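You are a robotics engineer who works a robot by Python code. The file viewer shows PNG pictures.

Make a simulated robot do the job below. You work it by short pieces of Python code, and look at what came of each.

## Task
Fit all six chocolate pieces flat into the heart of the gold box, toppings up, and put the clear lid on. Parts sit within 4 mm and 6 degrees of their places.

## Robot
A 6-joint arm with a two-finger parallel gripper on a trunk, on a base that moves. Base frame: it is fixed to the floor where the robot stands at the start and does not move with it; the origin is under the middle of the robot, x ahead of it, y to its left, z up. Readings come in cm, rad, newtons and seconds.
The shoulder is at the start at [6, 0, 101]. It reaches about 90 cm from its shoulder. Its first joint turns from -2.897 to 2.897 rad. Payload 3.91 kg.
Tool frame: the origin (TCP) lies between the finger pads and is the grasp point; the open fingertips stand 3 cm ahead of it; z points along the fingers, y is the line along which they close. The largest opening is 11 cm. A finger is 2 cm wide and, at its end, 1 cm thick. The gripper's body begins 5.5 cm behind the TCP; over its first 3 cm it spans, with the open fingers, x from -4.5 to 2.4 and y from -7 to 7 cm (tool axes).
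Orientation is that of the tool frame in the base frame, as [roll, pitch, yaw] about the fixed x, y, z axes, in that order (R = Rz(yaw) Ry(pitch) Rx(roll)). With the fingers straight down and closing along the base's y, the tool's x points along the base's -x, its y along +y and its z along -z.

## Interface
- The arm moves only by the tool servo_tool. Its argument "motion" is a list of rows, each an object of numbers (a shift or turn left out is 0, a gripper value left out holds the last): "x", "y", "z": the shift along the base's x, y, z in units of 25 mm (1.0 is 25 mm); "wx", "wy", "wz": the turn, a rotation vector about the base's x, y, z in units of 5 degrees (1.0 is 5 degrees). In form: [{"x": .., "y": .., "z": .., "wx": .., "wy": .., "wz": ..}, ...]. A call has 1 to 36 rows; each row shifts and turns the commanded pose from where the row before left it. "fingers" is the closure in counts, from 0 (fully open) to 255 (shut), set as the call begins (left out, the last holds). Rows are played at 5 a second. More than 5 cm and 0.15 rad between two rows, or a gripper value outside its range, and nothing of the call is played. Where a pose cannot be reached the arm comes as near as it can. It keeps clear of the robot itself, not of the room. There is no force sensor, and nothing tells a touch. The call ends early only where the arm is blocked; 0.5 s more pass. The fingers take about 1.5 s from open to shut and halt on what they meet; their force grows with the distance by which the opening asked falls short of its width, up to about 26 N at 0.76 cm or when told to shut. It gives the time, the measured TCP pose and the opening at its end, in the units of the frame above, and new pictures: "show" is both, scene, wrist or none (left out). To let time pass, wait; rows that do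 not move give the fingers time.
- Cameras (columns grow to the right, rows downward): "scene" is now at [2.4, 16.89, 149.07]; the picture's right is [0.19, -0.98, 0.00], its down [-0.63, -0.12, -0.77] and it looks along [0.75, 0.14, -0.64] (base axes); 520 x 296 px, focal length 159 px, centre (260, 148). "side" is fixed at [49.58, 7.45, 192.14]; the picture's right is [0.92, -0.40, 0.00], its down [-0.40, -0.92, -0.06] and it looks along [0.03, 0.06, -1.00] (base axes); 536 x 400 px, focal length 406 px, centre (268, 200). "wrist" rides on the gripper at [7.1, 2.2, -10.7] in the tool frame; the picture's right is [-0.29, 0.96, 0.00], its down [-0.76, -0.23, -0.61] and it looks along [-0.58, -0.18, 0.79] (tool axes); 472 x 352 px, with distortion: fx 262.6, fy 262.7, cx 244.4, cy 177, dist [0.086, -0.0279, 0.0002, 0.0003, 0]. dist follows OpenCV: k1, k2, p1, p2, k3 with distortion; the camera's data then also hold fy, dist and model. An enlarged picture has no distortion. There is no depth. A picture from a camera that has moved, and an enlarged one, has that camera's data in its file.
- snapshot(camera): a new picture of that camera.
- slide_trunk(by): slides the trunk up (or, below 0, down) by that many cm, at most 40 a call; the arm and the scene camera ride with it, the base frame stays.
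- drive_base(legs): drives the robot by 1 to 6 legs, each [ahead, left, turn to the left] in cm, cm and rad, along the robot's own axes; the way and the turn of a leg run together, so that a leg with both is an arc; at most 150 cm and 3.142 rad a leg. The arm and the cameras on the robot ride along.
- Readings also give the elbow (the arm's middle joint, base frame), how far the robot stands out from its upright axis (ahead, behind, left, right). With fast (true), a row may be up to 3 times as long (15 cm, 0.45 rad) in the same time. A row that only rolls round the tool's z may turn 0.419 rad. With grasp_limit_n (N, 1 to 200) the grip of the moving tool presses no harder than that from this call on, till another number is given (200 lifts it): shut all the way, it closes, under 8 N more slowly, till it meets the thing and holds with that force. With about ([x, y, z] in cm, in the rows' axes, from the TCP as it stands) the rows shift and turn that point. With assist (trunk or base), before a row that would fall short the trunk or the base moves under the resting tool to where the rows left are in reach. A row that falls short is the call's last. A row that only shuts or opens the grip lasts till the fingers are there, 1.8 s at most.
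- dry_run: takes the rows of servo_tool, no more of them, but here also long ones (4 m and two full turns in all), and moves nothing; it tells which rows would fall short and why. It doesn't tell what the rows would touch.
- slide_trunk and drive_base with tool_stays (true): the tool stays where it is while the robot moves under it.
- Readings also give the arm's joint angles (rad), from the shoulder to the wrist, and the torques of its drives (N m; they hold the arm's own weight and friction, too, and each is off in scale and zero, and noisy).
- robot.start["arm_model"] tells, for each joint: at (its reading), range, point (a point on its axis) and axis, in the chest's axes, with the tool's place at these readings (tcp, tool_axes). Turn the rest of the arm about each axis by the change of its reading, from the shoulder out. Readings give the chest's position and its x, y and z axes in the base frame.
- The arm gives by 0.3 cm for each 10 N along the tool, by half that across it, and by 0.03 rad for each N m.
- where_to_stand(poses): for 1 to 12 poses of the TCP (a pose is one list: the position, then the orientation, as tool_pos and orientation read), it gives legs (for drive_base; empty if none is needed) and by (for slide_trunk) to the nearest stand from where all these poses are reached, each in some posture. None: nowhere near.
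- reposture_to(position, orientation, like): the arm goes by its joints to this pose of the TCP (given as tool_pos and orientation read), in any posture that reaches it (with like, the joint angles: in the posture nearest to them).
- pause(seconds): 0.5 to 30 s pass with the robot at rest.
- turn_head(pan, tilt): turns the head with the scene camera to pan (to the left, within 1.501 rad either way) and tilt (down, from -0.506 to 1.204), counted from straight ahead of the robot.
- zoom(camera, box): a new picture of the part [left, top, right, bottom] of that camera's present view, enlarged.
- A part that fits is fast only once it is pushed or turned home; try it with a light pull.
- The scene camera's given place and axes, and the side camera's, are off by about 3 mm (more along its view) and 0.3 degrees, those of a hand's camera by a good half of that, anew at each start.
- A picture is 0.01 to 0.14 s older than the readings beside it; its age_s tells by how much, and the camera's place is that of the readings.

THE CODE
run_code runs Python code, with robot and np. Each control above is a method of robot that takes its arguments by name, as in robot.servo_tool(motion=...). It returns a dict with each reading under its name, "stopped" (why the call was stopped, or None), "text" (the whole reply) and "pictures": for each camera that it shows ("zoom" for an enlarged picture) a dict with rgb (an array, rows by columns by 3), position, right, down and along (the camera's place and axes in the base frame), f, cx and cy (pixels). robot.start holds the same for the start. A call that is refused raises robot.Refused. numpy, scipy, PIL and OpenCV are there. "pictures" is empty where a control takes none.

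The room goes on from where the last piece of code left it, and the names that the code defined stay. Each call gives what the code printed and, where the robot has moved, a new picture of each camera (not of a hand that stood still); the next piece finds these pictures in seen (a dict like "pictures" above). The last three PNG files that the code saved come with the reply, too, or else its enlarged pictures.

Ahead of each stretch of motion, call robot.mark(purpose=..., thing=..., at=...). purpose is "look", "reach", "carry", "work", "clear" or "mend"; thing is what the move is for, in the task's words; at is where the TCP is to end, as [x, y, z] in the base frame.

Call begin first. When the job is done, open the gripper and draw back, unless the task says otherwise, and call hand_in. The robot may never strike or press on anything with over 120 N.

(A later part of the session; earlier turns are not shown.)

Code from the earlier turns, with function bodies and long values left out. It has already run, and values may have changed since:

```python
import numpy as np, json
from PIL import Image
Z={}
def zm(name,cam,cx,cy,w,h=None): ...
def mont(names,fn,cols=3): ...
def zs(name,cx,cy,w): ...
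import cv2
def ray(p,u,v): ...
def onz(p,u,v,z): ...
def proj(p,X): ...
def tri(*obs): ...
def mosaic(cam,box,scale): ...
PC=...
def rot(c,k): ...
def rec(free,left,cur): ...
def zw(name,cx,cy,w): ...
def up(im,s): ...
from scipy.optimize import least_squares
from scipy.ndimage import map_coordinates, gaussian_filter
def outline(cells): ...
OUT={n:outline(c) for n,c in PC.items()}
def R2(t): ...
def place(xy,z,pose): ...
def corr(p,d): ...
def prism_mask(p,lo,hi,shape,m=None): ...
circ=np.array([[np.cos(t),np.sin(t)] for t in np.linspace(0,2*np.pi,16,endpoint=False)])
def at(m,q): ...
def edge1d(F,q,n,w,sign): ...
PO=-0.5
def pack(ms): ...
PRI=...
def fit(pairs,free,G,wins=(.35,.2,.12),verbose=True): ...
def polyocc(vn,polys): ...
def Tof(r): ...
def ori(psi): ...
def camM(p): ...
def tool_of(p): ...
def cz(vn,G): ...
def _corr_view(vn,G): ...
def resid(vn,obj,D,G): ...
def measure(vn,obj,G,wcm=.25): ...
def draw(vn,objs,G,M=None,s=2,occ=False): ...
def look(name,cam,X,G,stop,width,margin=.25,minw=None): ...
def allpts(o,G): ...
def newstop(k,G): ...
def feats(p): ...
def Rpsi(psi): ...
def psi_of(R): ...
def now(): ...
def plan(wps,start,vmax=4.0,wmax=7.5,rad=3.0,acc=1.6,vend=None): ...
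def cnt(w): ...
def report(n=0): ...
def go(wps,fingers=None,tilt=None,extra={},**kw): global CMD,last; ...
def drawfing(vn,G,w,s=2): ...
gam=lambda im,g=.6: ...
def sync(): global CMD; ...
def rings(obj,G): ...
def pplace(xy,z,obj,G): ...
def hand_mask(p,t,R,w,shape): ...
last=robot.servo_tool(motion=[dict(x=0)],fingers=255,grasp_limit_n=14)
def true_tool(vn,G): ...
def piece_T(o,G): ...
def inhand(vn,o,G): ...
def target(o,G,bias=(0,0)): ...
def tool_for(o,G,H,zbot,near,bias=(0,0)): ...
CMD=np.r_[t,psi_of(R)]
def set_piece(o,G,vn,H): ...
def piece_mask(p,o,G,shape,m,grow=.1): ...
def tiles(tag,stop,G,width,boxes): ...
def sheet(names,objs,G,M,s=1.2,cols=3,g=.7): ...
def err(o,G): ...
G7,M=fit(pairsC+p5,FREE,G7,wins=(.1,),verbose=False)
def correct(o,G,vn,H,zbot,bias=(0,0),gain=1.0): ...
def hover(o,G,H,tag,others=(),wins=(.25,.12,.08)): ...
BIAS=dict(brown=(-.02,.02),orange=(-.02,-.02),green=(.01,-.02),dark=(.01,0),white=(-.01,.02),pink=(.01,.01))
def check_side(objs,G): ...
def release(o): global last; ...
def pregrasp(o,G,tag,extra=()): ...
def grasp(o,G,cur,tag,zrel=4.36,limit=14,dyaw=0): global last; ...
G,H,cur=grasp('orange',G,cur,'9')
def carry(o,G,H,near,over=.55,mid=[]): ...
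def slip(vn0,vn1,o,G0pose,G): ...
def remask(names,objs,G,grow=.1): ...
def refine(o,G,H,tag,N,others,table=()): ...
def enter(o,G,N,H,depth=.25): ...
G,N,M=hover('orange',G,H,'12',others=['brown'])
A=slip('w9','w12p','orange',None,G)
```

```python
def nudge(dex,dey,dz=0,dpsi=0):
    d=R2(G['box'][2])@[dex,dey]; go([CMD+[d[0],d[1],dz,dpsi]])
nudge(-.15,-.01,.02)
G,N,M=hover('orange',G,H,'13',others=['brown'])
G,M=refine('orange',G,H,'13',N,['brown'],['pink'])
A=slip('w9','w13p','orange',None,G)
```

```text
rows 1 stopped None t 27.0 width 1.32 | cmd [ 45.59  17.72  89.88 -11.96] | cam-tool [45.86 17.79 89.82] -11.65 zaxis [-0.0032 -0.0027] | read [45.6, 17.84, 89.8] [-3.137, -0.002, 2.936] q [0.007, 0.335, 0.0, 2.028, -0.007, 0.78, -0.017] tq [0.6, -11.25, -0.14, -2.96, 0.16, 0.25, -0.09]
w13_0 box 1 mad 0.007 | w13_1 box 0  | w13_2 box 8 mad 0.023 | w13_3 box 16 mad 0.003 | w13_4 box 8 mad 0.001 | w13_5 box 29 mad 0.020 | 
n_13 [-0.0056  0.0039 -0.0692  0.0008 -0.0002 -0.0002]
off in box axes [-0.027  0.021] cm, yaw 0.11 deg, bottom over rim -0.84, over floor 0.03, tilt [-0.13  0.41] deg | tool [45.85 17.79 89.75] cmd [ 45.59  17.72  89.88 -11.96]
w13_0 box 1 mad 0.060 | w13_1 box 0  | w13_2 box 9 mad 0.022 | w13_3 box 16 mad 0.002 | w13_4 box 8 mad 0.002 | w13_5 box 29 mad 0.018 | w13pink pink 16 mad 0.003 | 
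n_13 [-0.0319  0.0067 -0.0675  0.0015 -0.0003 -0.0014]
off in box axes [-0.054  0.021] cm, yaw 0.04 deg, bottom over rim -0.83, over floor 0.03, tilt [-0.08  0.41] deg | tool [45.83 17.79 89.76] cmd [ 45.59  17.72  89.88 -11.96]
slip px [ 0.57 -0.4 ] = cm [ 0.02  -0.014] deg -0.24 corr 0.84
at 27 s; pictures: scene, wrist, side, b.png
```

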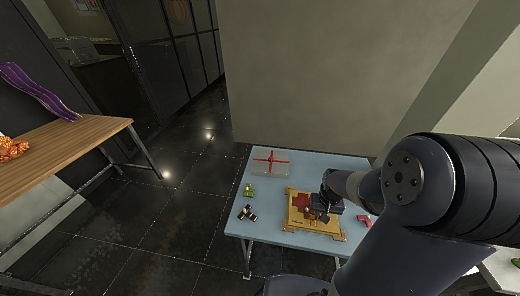

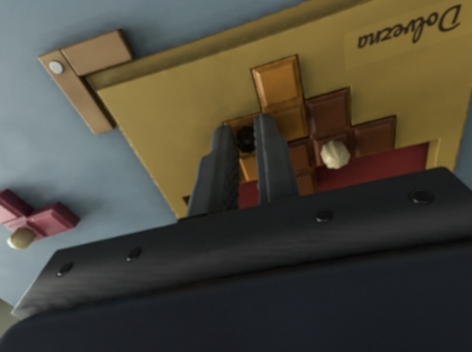

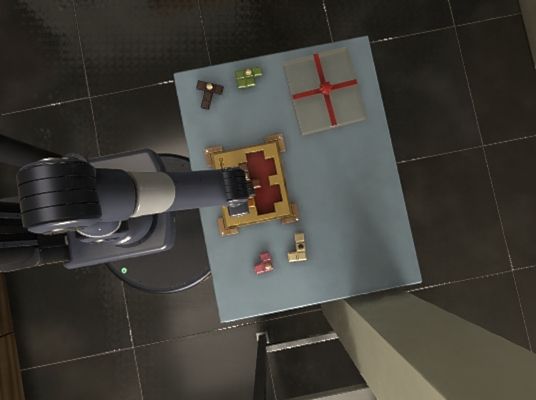

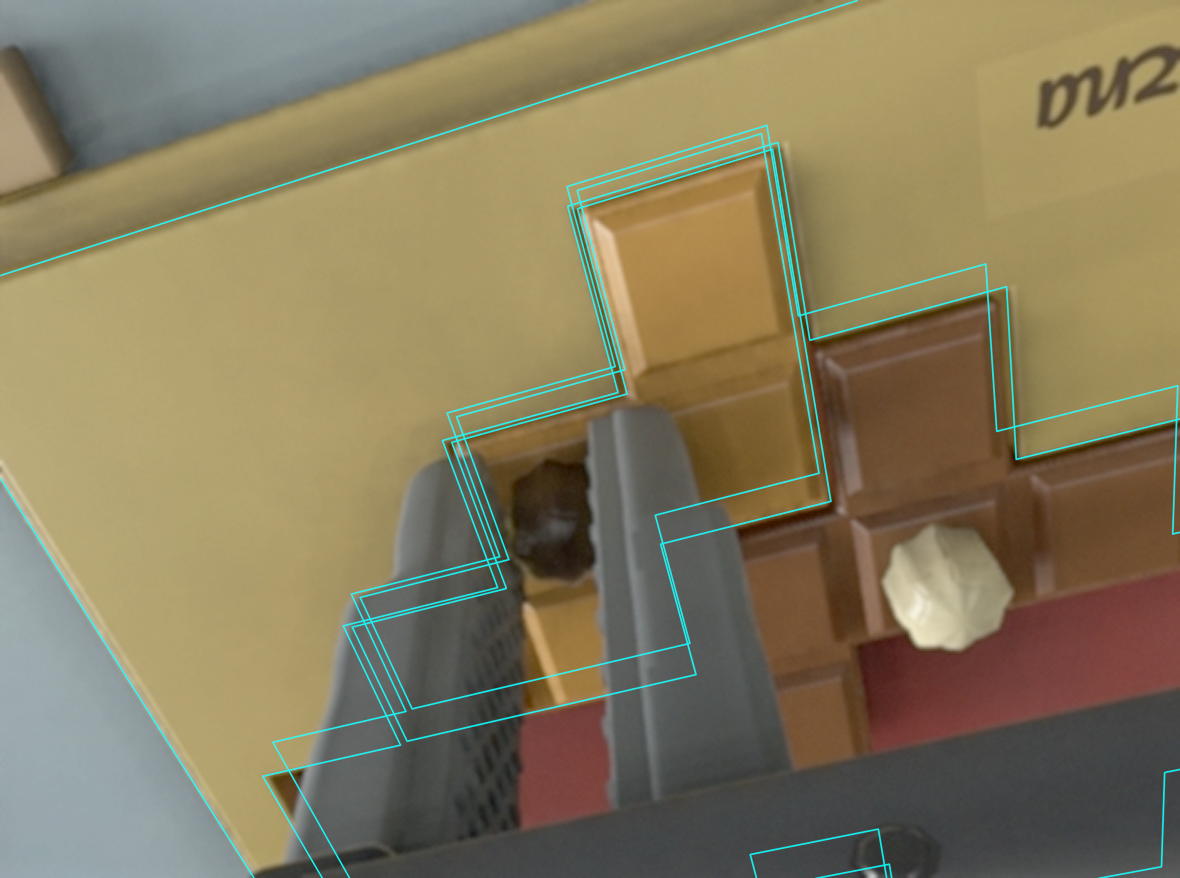

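```python
release('orange')
G['orange_z']=np.array([G['zf'][0]-G['z0'][0],0,0])
b=G['green']; psi=np.degrees(b[2])
robot.mark(purpose='reach',thing='green chocolate piece',at=[float(b[0]),float(b[1]),89.3])
go([[CMD[0],CMD[1],94.5,CMD[3]],[b[0]-.1,b[1]-.3,94.5,psi],[b[0]-.1,b[1],91.6,psi]],rad=3)
G,cur=pregrasp('green',G,'14')
p=look('k_box','side',allpts('box',G),G,None,last['width'],margin=.02)
p=zm('k_h','side',252,185,90); p['cam']='side'
Image.fromarray(np.hstack([gam(up(p['rgb'],2),.8)[:,150:950],gam(draw('k_h',['box','brown','orange'],G,None,2),.8)[:,150:950]])).save('b.png')
```

```text
rows 0 stopped None t 27.5 width 2.85 | cmd [ 45.59  17.72  89.88 -11.96] | cam-tool [45.74 17.65 89.71] -11.72 zaxis [-0.0027 -0.0025] | read [45.69, 17.71, 89.71] [-3.137, -0.004, 2.936] q [0.01, 0.335, 0.0, 2.03, -0.007, 0.778, -0.019] tq [0.09, -11.25, -0.12, -3.25, 0.1, 0.11, 0.0]
rows 12 stopped None t 30.7 width 2.85 | cmd [ 61.11  47.09  91.6  -12.08] | cam-tool [61.05 47.39 91.4 ] -12.27 zaxis [-0.0001 -0.0021] | read [61.09, 47.42, 91.58] [-3.138, 0.003, 2.928] q [-0.684, 0.724, 0.0, 1.326, -0.002, 1.091, 0.681] tq [0.44, -22.2, 0.01, -4.24, 0.18, 0.04, -0.06]
w14 green 30 mad 0.013 | 
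n_14 [-0.0642 -0.0755  0.0754 -0.      0.     -0.0011]
tool [60.99 47.32 91.48] -12.33 cmd [ 61.11  47.09  91.6  -12.08]
at 31 s; pictures: scene, wrist, side, a.png, b.png
```

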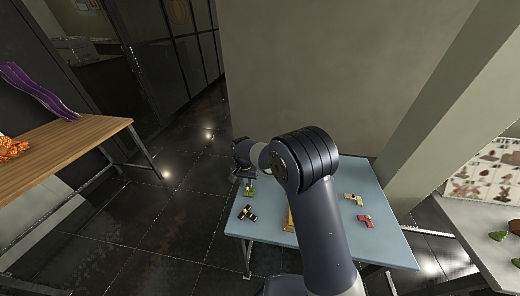

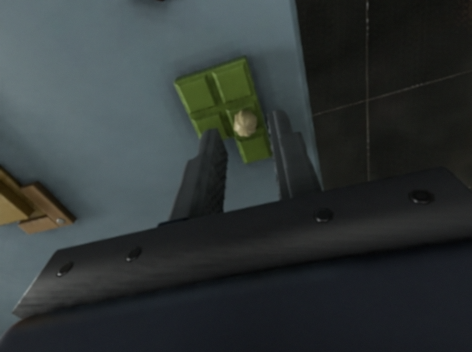

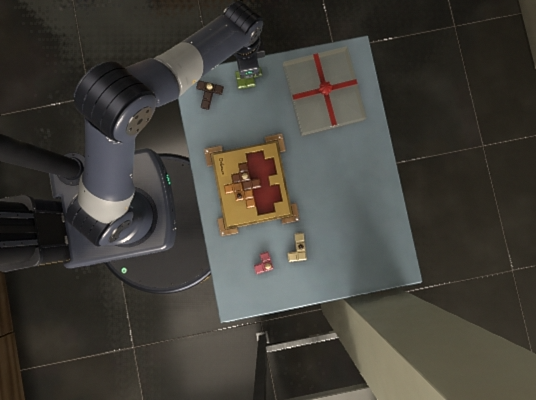

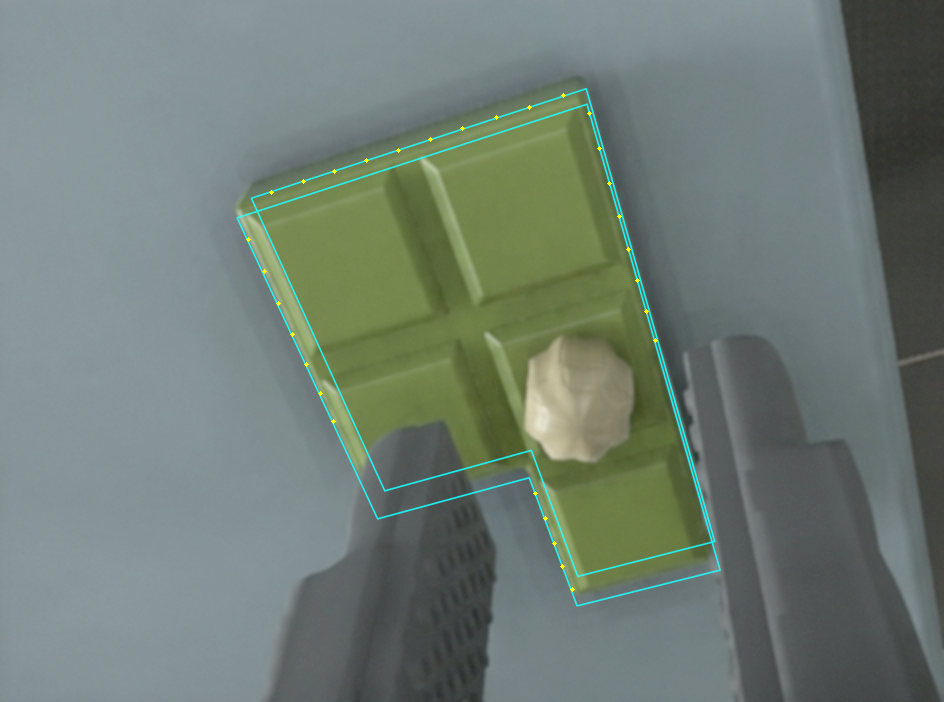

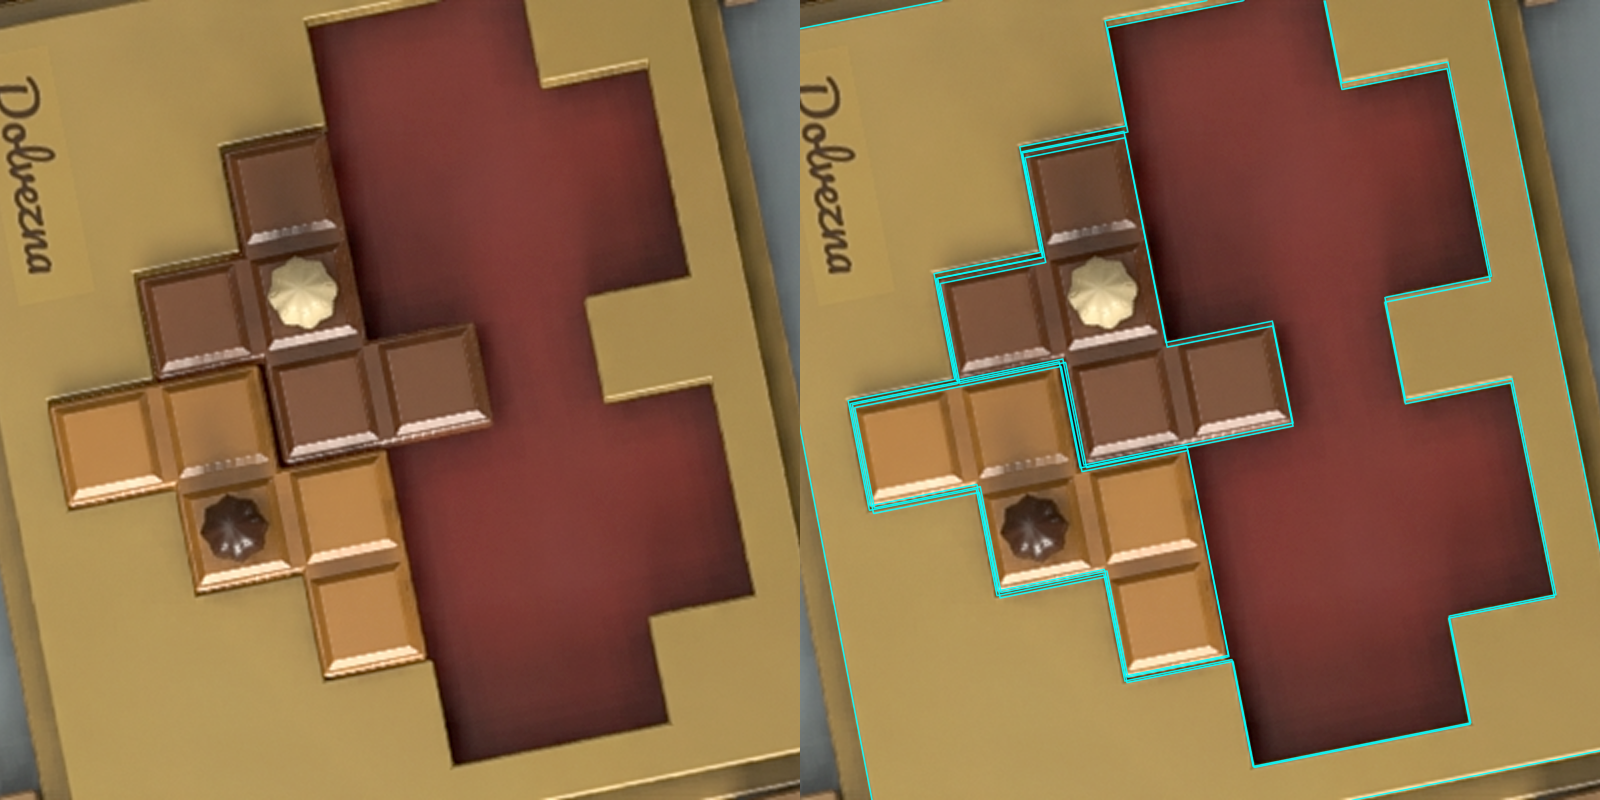

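```python
from scipy.optimize import minimize
SH=dict(a2=.36,hp=1.08,a1=.17)
def cgrad(p,s):
    key=('cg',s)
    if key not in p:
        im=np.log(p['rgb'].astype(np.float32)+12)
        p[key]=[(gaussian_filter(im[...,c],s,order=(0,1))*s,gaussian_filter(im[...,c],s,order=(1,0))*s) for c in range(3)]
    return p[key]
def model_edges(o,G,SH,which='btp'):
    """sample points (piece frame), direction, outward normal, kind"""
    P=G['P'][0]; V,D=OUT[o]; E=[]
    def add(poly,z,k):
        for i in range(len(poly)):
            a,b=poly[i-1],poly[i]; L=np.linalg.norm(b-a); d=(b-a)/L
            for t in np.linspace(.18/L,1-.18/L,max(3,int(L/.2))): E.append([*(a+(b-a)*t),z,*d,d[1],-d[0],k])
    if 'b' in which: add(V*P+D*SH.get('g',G['g'][0]),0,0)
    if 't' in which: add(V*P+D*SH.get('gt',G['gt'][0]),SH.get('h',G['h'][0]),1)
    sq=np.array([[-1,-1],[1,-1],[1,1],[-1,1.]])
    for c in PC[o.rstrip('0123456789')]:
        if 'p' in which: add(np.array(c)*P+sq*(P/2-SH['a2']),SH['hp'],2)
        if 'q' in which: add(np.array(c)*P+sq*(P/2-SH['a1']),SH.get('h1',.9),3)
    return np.array(E)
def visible(vn,o,G,E,inbox=False):
    p=cz(vn,G); pos,Q=piece_T(o,G); X=E[:,:3]@Q.T+pos; n=np.c_[E[:,5:7],0*E[:,0]]@Q.T
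    v=p['position']-X; v/=np.linalg.norm(v,axis=1)[:,None]; nv=(n*v).sum(1)
    m=Z[vn].get('occ0',Z[vn].get('occ',np.zeros(Z[vn]['rgb'].shape[:2],np.uint8))).copy()
    prism_mask(p,pplace(circ*.85,1.1,o,G),pplace(circ*.8,2.3,o,G),m.shape,m)
    q=proj(p,X); ok=np.array([at(m,a)==0 and 4<a[0]<m.shape[1]-4 and 4<a[1]<m.shape[0]-4 for a in q])
    top=np.zeros_like(m); V,D=OUT[o]; cv2.fillPoly(top,[np.round(proj(p,pplace(V*G['P'][0],.85,o,G))).astype(np.int32)],255)
    b=E[:,7]==0; ok[b]&=(nv[b]>.1)&np.array([at(top,a)==0 for a in q[b]],bool)&(not inbox)
    t=E[:,7]==1; ok[t]&=nv[t]<.0
    return E[ok]
def escore(vn,o,G,E,s):
    p=cz(vn,G); pos,Q=piece_T(o,G); X=E[:,:3]@Q.T+pos; d=np.c_[E[:,3:5],0*E[:,0]]@Q.T
    q=proj(p,X); e=proj(p,X+.1*d)-q; e/=np.linalg.norm(e,axis=1)[:,None]; co=[q[:,1]+PO,q[:,0]+PO]
    g=np.sqrt(sum((map_coordinates(gx,co,order=1)*e[:,1]-map_coordinates(gy,co,order=1)*e[:,0])**2 for gx,gy in cgrad(Z[vn],s))+1e-6)
    return np.log1p(g/.02).sum()
def dfit(vns,o,G,rng=.25,inbox=False,dz=False,quiet=False):
    """dense fit of one piece's pose, all edges together"""
    G={k:v.copy() for k,v in G.items()}; x0=G[o].copy(); e0=G.get(o+'_z',np.zeros(3)).copy(); E=model_edges(o,G,SH)
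    Es=[visible(v,o,G,E,inbox) for v in vns]
    def f(x,s):
        G[o]=x0+x[:3]*[1,1,.25]
        if dz: G[o+'_z']=e0+[x[3],0,0]
        return -sum(escore(v,o,G,e,s) for v,e in zip(vns,Es))/sum(map(len,Es))
    n=4 if dz else 3; gs=np.arange(-rng,rng+.001,.05)
    x=min((np.array([a,b,0,0][:n]) for a in gs for b in gs),key=lambda x:f(x,1.6))
    for s in(1.6,1.0):
        r=minimize(f,x,args=(s,),method='Nelder-Mead',options=dict(initial_simplex=np.vstack([x,x+np.eye(n)*.03]),xatol=.001,fatol=1e-5)); x=r.x
    f(x,1.0)
    if not quiet: print('dfit',o,'shift',x[:2].round(3),'yaw %.2f'%np.degrees(x[2]*.25),x[3:].round(3),'score %.2f'%-r.fun,'n',sum(map(len,Es)))
    return G
def ddraw(vn,o,G,s=2.2):
    im=gam(up(Z[vn]['rgb'],s)).copy(); E=visible(vn,o,G,model_edges(o,G,SH)); pos,Q=piece_T(o,G)
    for q in proj(cz(vn,G),E[:,:3]@Q.T+pos): cv2.circle(im,tuple(np.round(((q+PO+.5)*s-.5)*8).astype(int)),10,(0,255,255),-1,cv2.LINE_AA,shift=3)
    return im
# shape from well fitted views
Gs={k:v.copy() for k,v in G.items()}; OUT['orange0']=OUT['orange']; Gs['orange0']=G7['orange'].copy()
for n in ('green','dark','white','pink','brown0','brown1','brown2','orange0'): Gs.pop(n+'_z',None)
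sv=[('w8','orange0'),('w3_o','orange0'),('w2_brown','brown1'),('w3','brown1'),('w4','brown2'),('w0_pink','pink'),('w1_pink','pink'),('w1_white','white'),('white','white'),('green','green'),('orange','orange0'),('s3','brown1'),('s1_green','green'),('s_green','green'),('s_white','white'),('s_pink','pink')]
print('hp\\a2',np.arange(.2,.46,.03).round(2))
for hp in np.arange(.85,1.3,.05):
    print('%.2f'%hp,[round(float(np.mean([ (lambda E:escore(v,o,Gs,E,1.0)/len(E))(visible(v,o,Gs,model_edges(o,Gs,dict(a2=a,hp=hp),'p'))) for v,o in sv])),2) for a in np.arange(.2,.46,.03)])
```

```text
hp\a2 [0.2  0.23 0.26 0.29 0.32 0.35 0.38 0.41 0.44]
0.85 [1.46, 1.31, 1.18, 1.14, 1.18, 1.23, 1.26, 1.12, 0.97]
0.90 [1.46, 1.28, 1.13, 1.11, 1.22, 1.35, 1.37, 1.17, 0.99]
0.95 [1.41, 1.18, 1.07, 1.11, 1.32, 1.52, 1.48, 1.21, 1.04]
1.00 [1.34, 1.1, 1.01, 1.15, 1.48, 1.67, 1.51, 1.35, 1.12]
1.05 [1.26, 1.08, 1.01, 1.26, 1.6, 1.71, 1.64, 1.48, 1.13]
1.10 [1.21, 1.13, 1.12, 1.32, 1.59, 1.72, 1.78, 1.51, 1.09]
1.15 [1.19, 1.19, 1.23, 1.34, 1.54, 1.76, 1.76, 1.47, 1.06]
1.20 [1.22, 1.25, 1.31, 1.38, 1.51, 1.68, 1.65, 1.41, 1.07]
1.25 [1.26, 1.29, 1.34, 1.39, 1.45, 1.58, 1.51, 1.34, 1.09]
at 31 s; pictures: none, as the robot has not moved
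```

```python
SH.update(a2=.365,hp=1.11)
for v,o in [('w8','orange0'),('w4','brown2'),('w3','brown1'),('white','white'),('green','green')]: dfit([v],o,Gs)
Gg=dfit(['w14'],'green',G)
Z['k_h']['stop']='k1'; newstop('k1',G); PRI['k1']=np.array([.1,.1,.01,.0001,.0001,.002])
remask_=Z['k_h'].setdefault('occ',np.zeros(Z['k_h']['rgb'].shape[:2],np.uint8)); remask(['k_h'],['brown','orange'],G,grow=.1)
G,M=fit([('k_h','box')],['k1'],G,wins=(.15,.1))
for o in('brown','orange'):
    G=dfit(['k_h'],o,G,rng=.15,inbox=True); print(o,err(o,G))
Image.fromarray(ddraw('w14','green',Gg)).save('a.png')
```

```text
dfit orange0 shift [0.02  0.018] yaw 0.05 [] score 2.15 n 197
dfit brown2 shift [0.006 0.002] yaw -0.09 [] score 2.14 n 132
dfit brown1 shift [-0.02   0.044] yaw -0.06 [] score 2.00 n 143
dfit white shift [-0.005  0.023] yaw -0.06 [] score 2.21 n 177
dfit green shift [-0.021  0.014] yaw -0.00 [] score 2.24 n 252
dfit green shift [-0.205  0.066] yaw -0.06 [] score 1.91 n 195
k_h box 103 mad 0.003 | 
k1 [-0.0052 -0.0131 -0.0003  0.     -0.     -0.0003]
dfit brown shift [-0.015  0.026] yaw 0.23 [] score 2.72 n 225
brown off in box axes [-0.081  0.002] cm, yaw 0.32 deg, bottom over rim -0.87, over floor 0.00, tilt [0. 0.] deg
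dfit orange shift [-0.087 -0.013] yaw -0.03 [] score 2.69 n 215
orange off in box axes [-0.137 -0.01 ] cm, yaw 0.01 deg, bottom over rim -0.87, over floor 0.00, tilt [0. 0.] deg
at 31 s; pictures: a.png
```

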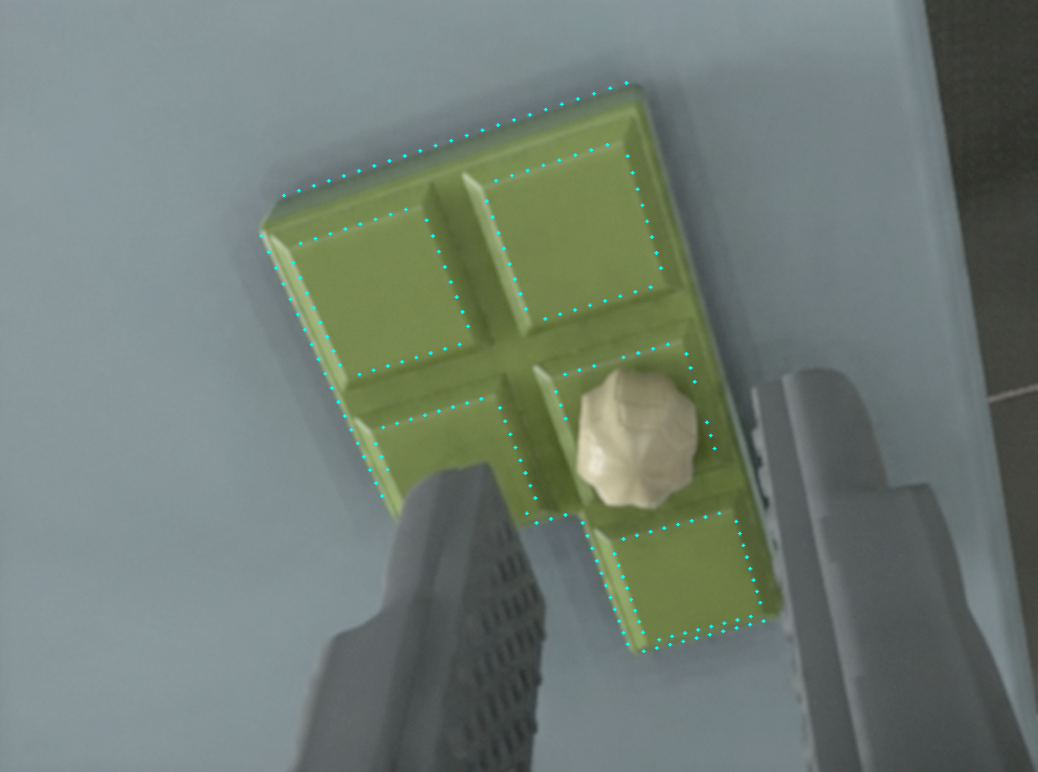

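```python
def grasp(o,G,cur,tag,zrel=4.36,limit=14,dyaw=0):
    global last
    b=G[o]; want=np.array([b[0],b[1],G['z0'][0]+zrel,0.]); want[3]=cur[3]+((np.degrees(b[2])+dyaw-cur[3]+45)%90-45)
    want[:2]+=-(Rpsi(want[3])@[0,-.035,0])[:2]
    go([CMD+want-cur],vmax=1.2,acc=.8)
    last=robot.servo_tool(motion=[dict(x=0)],fingers=255,grasp_limit_n=limit); report()
    return held(o,G,tag)
def held(o,G,tag):
    st='n_'+tag; newstop(st,G)
    p=look('w'+tag,'wrist',allpts(o,G),G,st,last['width'],margin=.3)
    G[st][:3]=(np.array(last['tool_pos'])-p['tool'][0])/2
    G=dfit(['w'+tag],o,G,rng=.3)
    Gz=dfit(['w'+tag],o,G,rng=0,dz=True)
    H=inhand('w'+tag,o,G); t,R=true_tool('w'+tag,G); print('in hand',H[0].round(3),'by scale',inhand('w'+tag,o,Gz)[0].round(3),'tool',t.round(2),round(psi_of(R),2))
    Image.fromarray(ddraw('w'+tag,o,G)).save('a.png')
    return G,H,np.r_[t,psi_of(R)]
G['green']=Gg['green'].copy()
G,H,cur=grasp('green',G,cur,'15')
```

```text
rows 3 stopped None t 31.8 width 2.85 | cmd [ 61.14  46.97  89.41 -11.89] | cam-tool [61.26 47.14 89.41] -11.83 zaxis [0.0008 0.0006] | read [61.17, 47.09, 89.29] [-3.139, -0.001, 2.933] q [-0.679, 0.759, 0.0, 1.342, -0.003, 1.042, 0.667] tq [0.26, -22.61, -0.35, -4.05, 0.13, -0.02, 0.03]
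rows 0 stopped None t 32.7 width 1.28 | cmd [ 61.14  46.97  89.41 -11.89] | cam-tool [61.2  47.01 89.31] -11.67 zaxis [-0.0023  0.0009] | read [61.13, 46.95, 89.35] [-3.141, -0.004, 2.936] q [-0.677, 0.759, 0.0, 1.342, 0.002, 1.042, 0.661] tq [0.23, -21.93, -0.28, -4.29, 0.06, 0.17, 0.02]
dfit green shift [ 0.096 -0.21 ] yaw -0.45 [] score 1.97 n 145
dfit green shift [-0.033  0.048] yaw 0.06 [0.124] score 2.00 n 137
in hand [ 0.042 -0.044  4.406] by scale [ 8.500e-02 -4.000e-03  4.282e+00] tool [61.16 46.98 89.33] -11.67
at 33 s; pictures: scene, wrist, side, a.png
```

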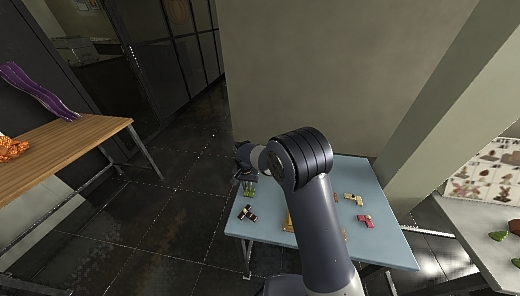

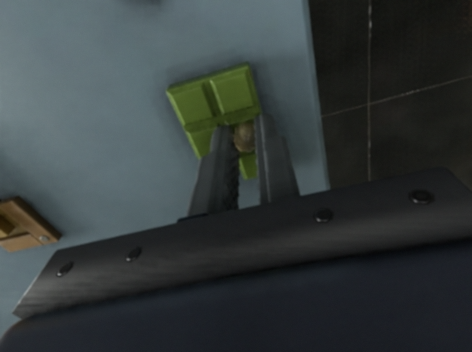

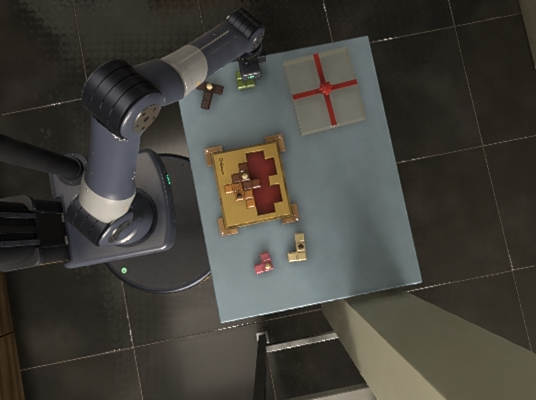

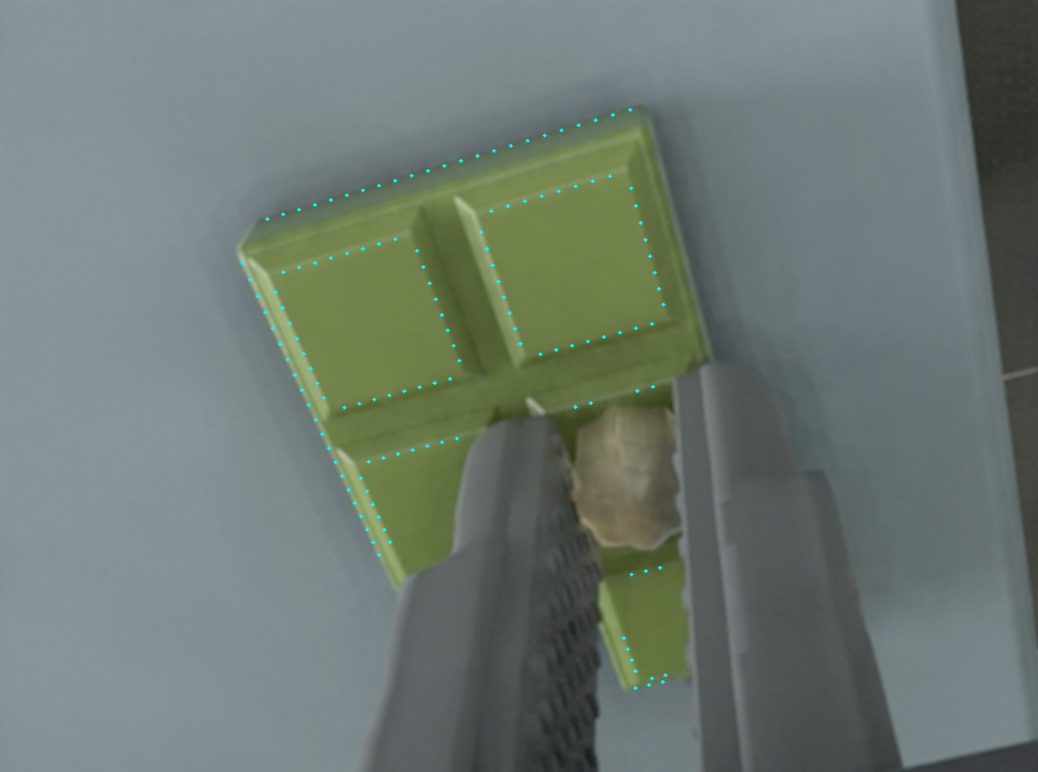

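```python
H=(H[0]+.25*np.array([.043,.04,-.124]),H[1])
BIAS['green']=(0.0,-.02)
OFFB=np.array([-.08,-.04,.12,-.2])
carry('green',G,H,-12)
def box_edges(vn,G):
    p=cz(vn,G); R=rings('box',G); C=p['position']; occ=Z[vn]['occ']; E=[]
    m=np.zeros(occ.shape,np.uint8); cv2.fillPoly(m,[np.round(np.clip(proj(p,R['ht']),-2e4,2e4)).astype(np.int32)],255)
    for r in('ht','hf','ot'):
        for i in range(len(R[r])):
            a,b=R[r][i-1],R[r][i]; L=np.linalg.norm(b-a); d=(b-a)/L; n=np.array([d[1],-d[0],0])
            for t in np.linspace(.2/L,1-.2/L,max(3,int(L/(.4 if r=='ot' else .2)))):
                X=a+(b-a)*t; v=(C-X)/np.linalg.norm(C-X)
                if (X-C)@p['along']<3: continue
                q=proj(p,X)[0]
                if not(5<q[0]<occ.shape[1]-5 and 5<q[1]<occ.shape[0]-5) or at(occ,q): continue
                if r=='hf' and (n@v>-.2 or not at(m,proj(p,X+.05*n)[0])): continue
                if r=='ht' and -.12<n@v<0: continue
                if r=='ot' and n@v>-.02: continue
                E.append([*X,*d])
    return np.array(E).reshape(-1,6)
def wscore(vn,G,W,s):
    if len(W)==0: return 0.
    p=cz(vn,G); q=proj(p,W[:,:3]); e=proj(p,W[:,:3]+.1*W[:,3:])-q; e/=np.linalg.norm(e,axis=1)[:,None]; co=[q[:,1]+PO,q[:,0]+PO]
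    g=np.sqrt(sum((map_coordinates(gx,co,order=1)*e[:,1]-map_coordinates(gy,co,order=1)*e[:,0])**2 for gx,gy in cgrad(Z[vn],s))+1e-6)
    return np.log1p(g/.02).sum()
def world_edges(vn,o,G,blockers,inbox):
    E=visible(vn,o,G,model_edges(o,G,SH,'p' if inbox else 'btp'),inbox); pos,Q=piece_T(o,G)
    W=np.c_[E[:,:3]@Q.T+pos,np.c_[E[:,3:5],0*E[:,0]]@Q.T]
    m=np.zeros(Z[vn]['rgb'].shape[:2],np.uint8); p=cz(vn,G)
    if blockers: piece_mask(p,blockers[0],G,m.shape,m,.1)
    for b in blockers[1:]:
        if b!=o: prism_mask(p,pplace(circ*.9,1.1,b,G),pplace(circ*.85,2.3,b,G),m.shape,m)
    return W[[at(m,q)==0 for q in proj(p,W[:,:3])]] if len(W) else W
def dense_stop(o,G,H,tag,N,placed,table=(),usebox=True,quiet=False):
    G={k:v.copy() for k,v in G.items()}; st='n_'+tag
    remask(N,[o,*placed],G,grow=0.03)
    Ws={n:np.vstack([box_edges(n,G) if usebox else np.zeros((0,6))]+[world_edges(n,e,G,[o,*placed],True) for e in placed]+[world_edges(n,e,G,[o],False) for e in table]) for n in N}
    sc=np.array([1,1,1,.02,.02,.05]); x0=G[st].copy(); mu=np.r_[(np.array(last['tool_pos'])-Z[N[0]]['tool'][0])/2,0,0,0]; pr=np.array([.07,.07,.06,.0015,.0015,.002])
    def f(x,s):
        G[st]=x0+x*sc; return -sum(wscore(n,G,W,s) for n,W in Ws.items())*.4+.5*(((G[st]-mu)/pr)**2).sum()
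    x=np.zeros(6)
    for s in(1.8,1.0): x=minimize(f,x,args=(s,),method='Powell',options=dict(direc=np.eye(6)*.02,xtol=.01,ftol=1e-5)).x
    f(x,1.0); set_piece(o,G,N[0],H); n=sum(map(len,Ws.values()))
    print('dense n',n,'score %.2f'%(sum(wscore(k,G,W,1.) for k,W in Ws.items())/n),err(o,G),'| tool',true_tool(N[0],G)[0].round(2))
    if not quiet:
        ims=[]
        for k in N:
            im=gam(up(Z[k]['rgb'],1.2),.7).copy()
            if len(Ws[k]):
                for q in proj(cz(k,G),Ws[k][:,:3]): cv2.circle(im,tuple(np.round((q*1.2-.5)*8).astype(int)),8,(0,255,255),-1,cv2.LINE_AA,shift=3)
            ims.append(im)
        Image.fromarray(np.vstack([np.hstack(ims[:3]),np.hstack(ims[3:])])).save('a.png')
    return G
G,N,M=hover('green',G,H,'16',others=['brown','orange'])
G=dense_stop('green',G,H,'16',N,['brown','orange'],['white','pink'])
A=slip('w15','w16p','green',None,G); _=dfit(['w16p'],'green',G,rng=.1)
```

```text
rows 15 stopped None t 36.1 width 1.31 | cmd [ 52.52  13.79  91.18 -11.51] | cam-tool [52.57 13.73 91.06] -11.68 zaxis [-0.0031  0.0004] | read [52.66, 13.87, 91.08] [-3.141, -0.004, 2.936] q [0.07, 0.469, 0.0, 1.772, -0.003, 0.904, -0.084] tq [0.67, -16.46, -0.37, -3.73, 0.15, 0.09, -0.06]
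w16_0 box 17 mad 0.001 | w16_1 box 18 mad 0.002 | w16_2 box 41 mad 0.007 | w16_3 box 6 mad 0.001 | w16_4 box 20 mad 0.003 | w16_5 box 63 mad 0.005 | 
n_16 [ 0.0867  0.0006  0.0129 -0.0004 -0.0002 -0.0003]
off in box axes [ 0.075 -0.11 ] cm, yaw -0.39 deg, bottom over rim 0.57, over floor 1.43, tilt [-0.05  0.03] deg | tool [52.65 13.73 91.08] cmd [ 52.52  13.79  91.18 -11.51]
dense n 742 score 2.13 off in box axes [ 0.061 -0.098] cm, yaw -0.43 deg, bottom over rim 0.57, over floor 1.44, tilt [0.02 0.13] deg | tool [52.65 13.74 91.08]
slip px [-0.16 -0.21] = cm [-0.005 -0.006] deg 0.03 corr 0.95
dfit green shift [-0.036  0.004] yaw -0.15 [] score 2.30 n 137
at 36 s; pictures: scene, wrist, side, b.png, a.png
```

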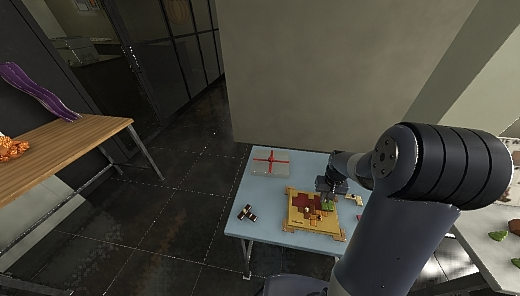

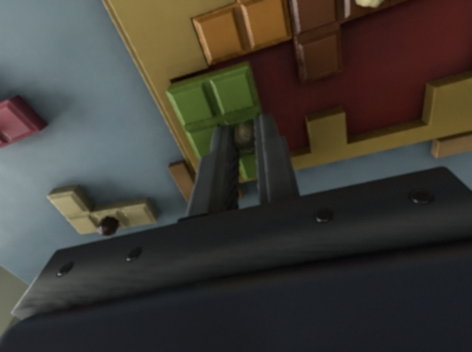

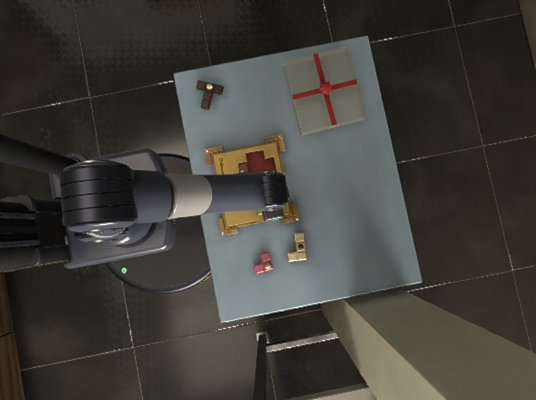

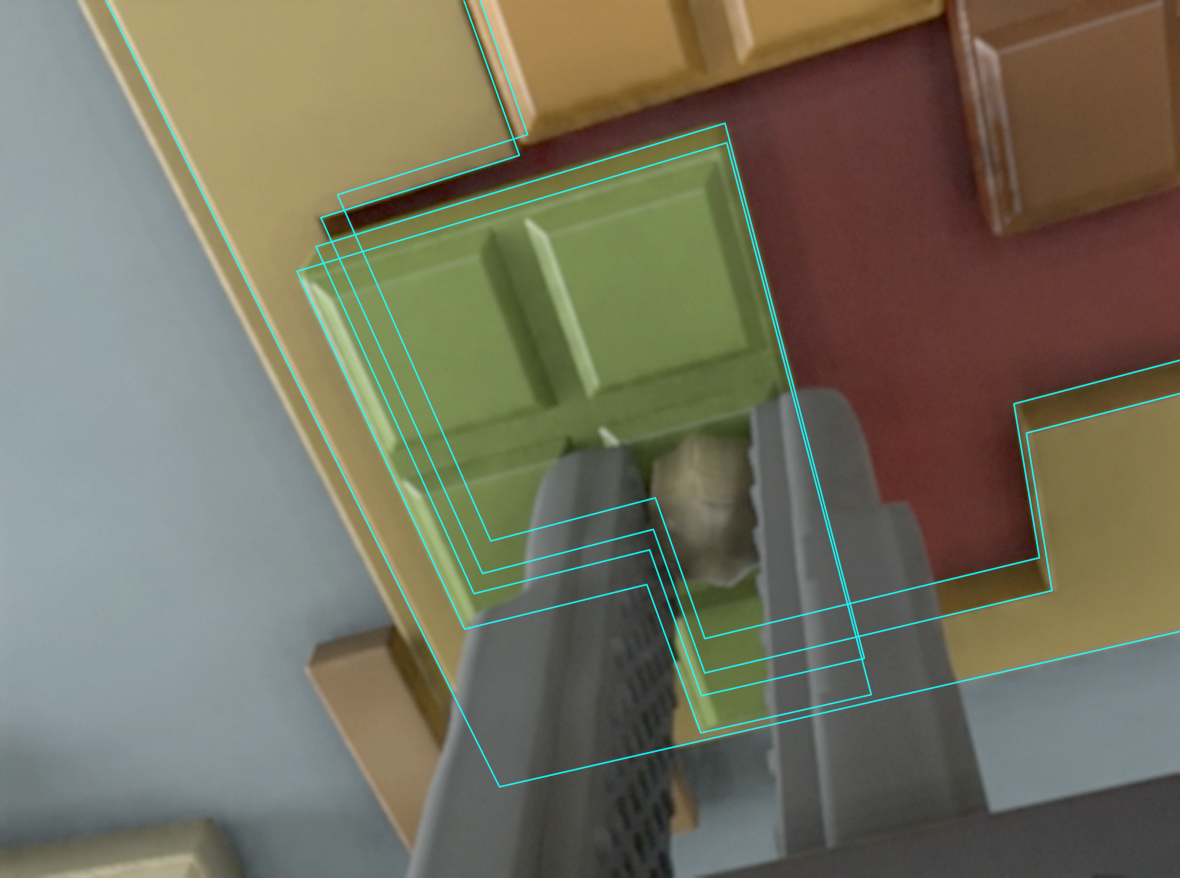

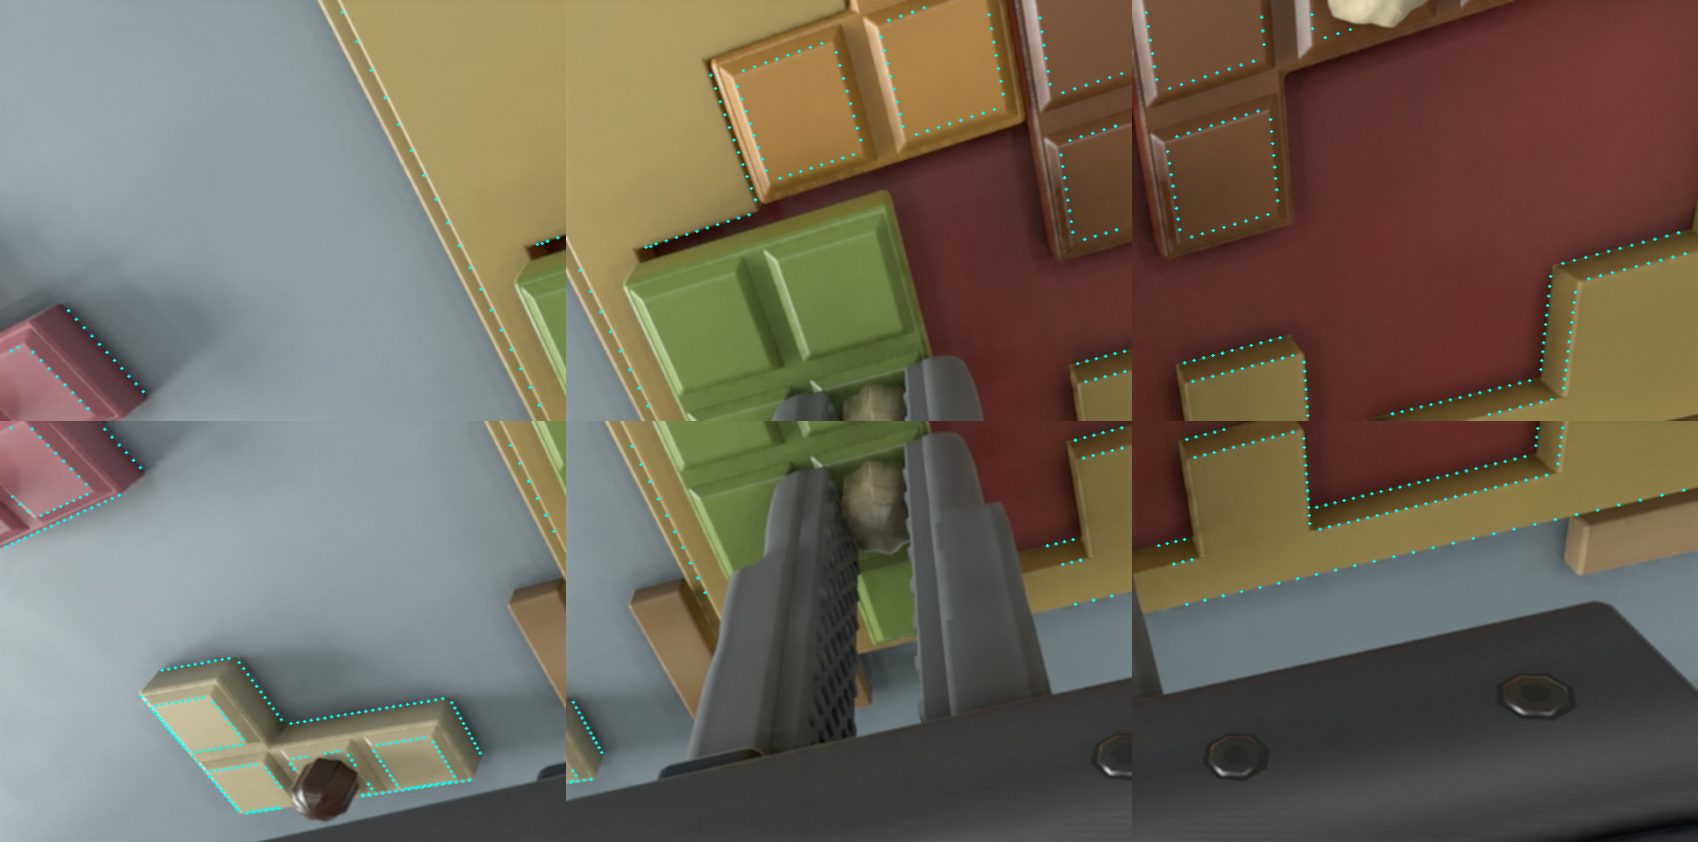

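```python
def measure_all(o,G,H,tag,placed,table,ref):
    G,N,M=hover(o,G,H,tag,others=placed)
    G=dense_stop(o,G,H,tag,N,placed,table)
    slip(ref,'w'+tag+'p',o,None,G); G2_=dfit(['w'+tag+'p'],o,G,rng=.1); print('  by its own edges:',err(o,G2_))
    return G,N
c=correct('green',G,N[0],H,G['zb'][0]+.12,BIAS['green']); c[3]+=.08
go([c],vmax=.4,acc=.4)
G,N=measure_all('green',G,H,'17',['brown','orange'],['white','pink'],'w15')
```

```text
rows 2 stopped None t 36.8 width 1.31 | cmd [ 52.47  13.88  90.73 -10.99] | cam-tool [52.67 13.89 90.74] -11.22 zaxis [-0.004 -0.   ] | read [52.64, 13.9, 90.73] [-3.138, -0.005, 2.944] q [0.066, 0.476, 0.0, 1.775, -0.003, 0.894, -0.089] tq [0.3, -15.4, -0.13, -3.78, 0.21, 0.04, -0.06]
w17_0 box 16 mad 0.003 | w17_1 box 15 mad 0.005 | w17_2 box 35 mad 0.009 | w17_3 box 8 mad 0.001 | w17_4 box 22 mad 0.004 | w17_5 box 64 mad 0.006 | 
n_17 [-0.0186 -0.0081 -0.0289 -0.0007  0.0003 -0.0001]
off in box axes [0.03  0.039] cm, yaw 0.09 deg, bottom over rim 0.20, over floor 1.07, tilt [-0.09  0.11] deg | tool [52.65 13.89 90.71] cmd [ 52.47  13.88  90.73 -10.99]
dense n 726 score 2.13 off in box axes [0.016 0.05 ] cm, yaw 0.06 deg, bottom over rim 0.21, over floor 1.07, tilt [0.   0.19] deg | tool [52.64 13.89 90.72]
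slip px [-0.05 -0.18] = cm [-0.001 -0.005] deg 0.01 corr 0.95
dfit green shift [-0.031  0.005] yaw -0.19 [] score 2.32 n 140
  by its own edges: off in box axes [-0.016  0.048] cm, yaw -0.13 deg, bottom over rim 0.21, over floor 1.07, tilt [0.   0.19] deg
at 37 s; pictures: scene, wrist, side, b.png, a.png
```

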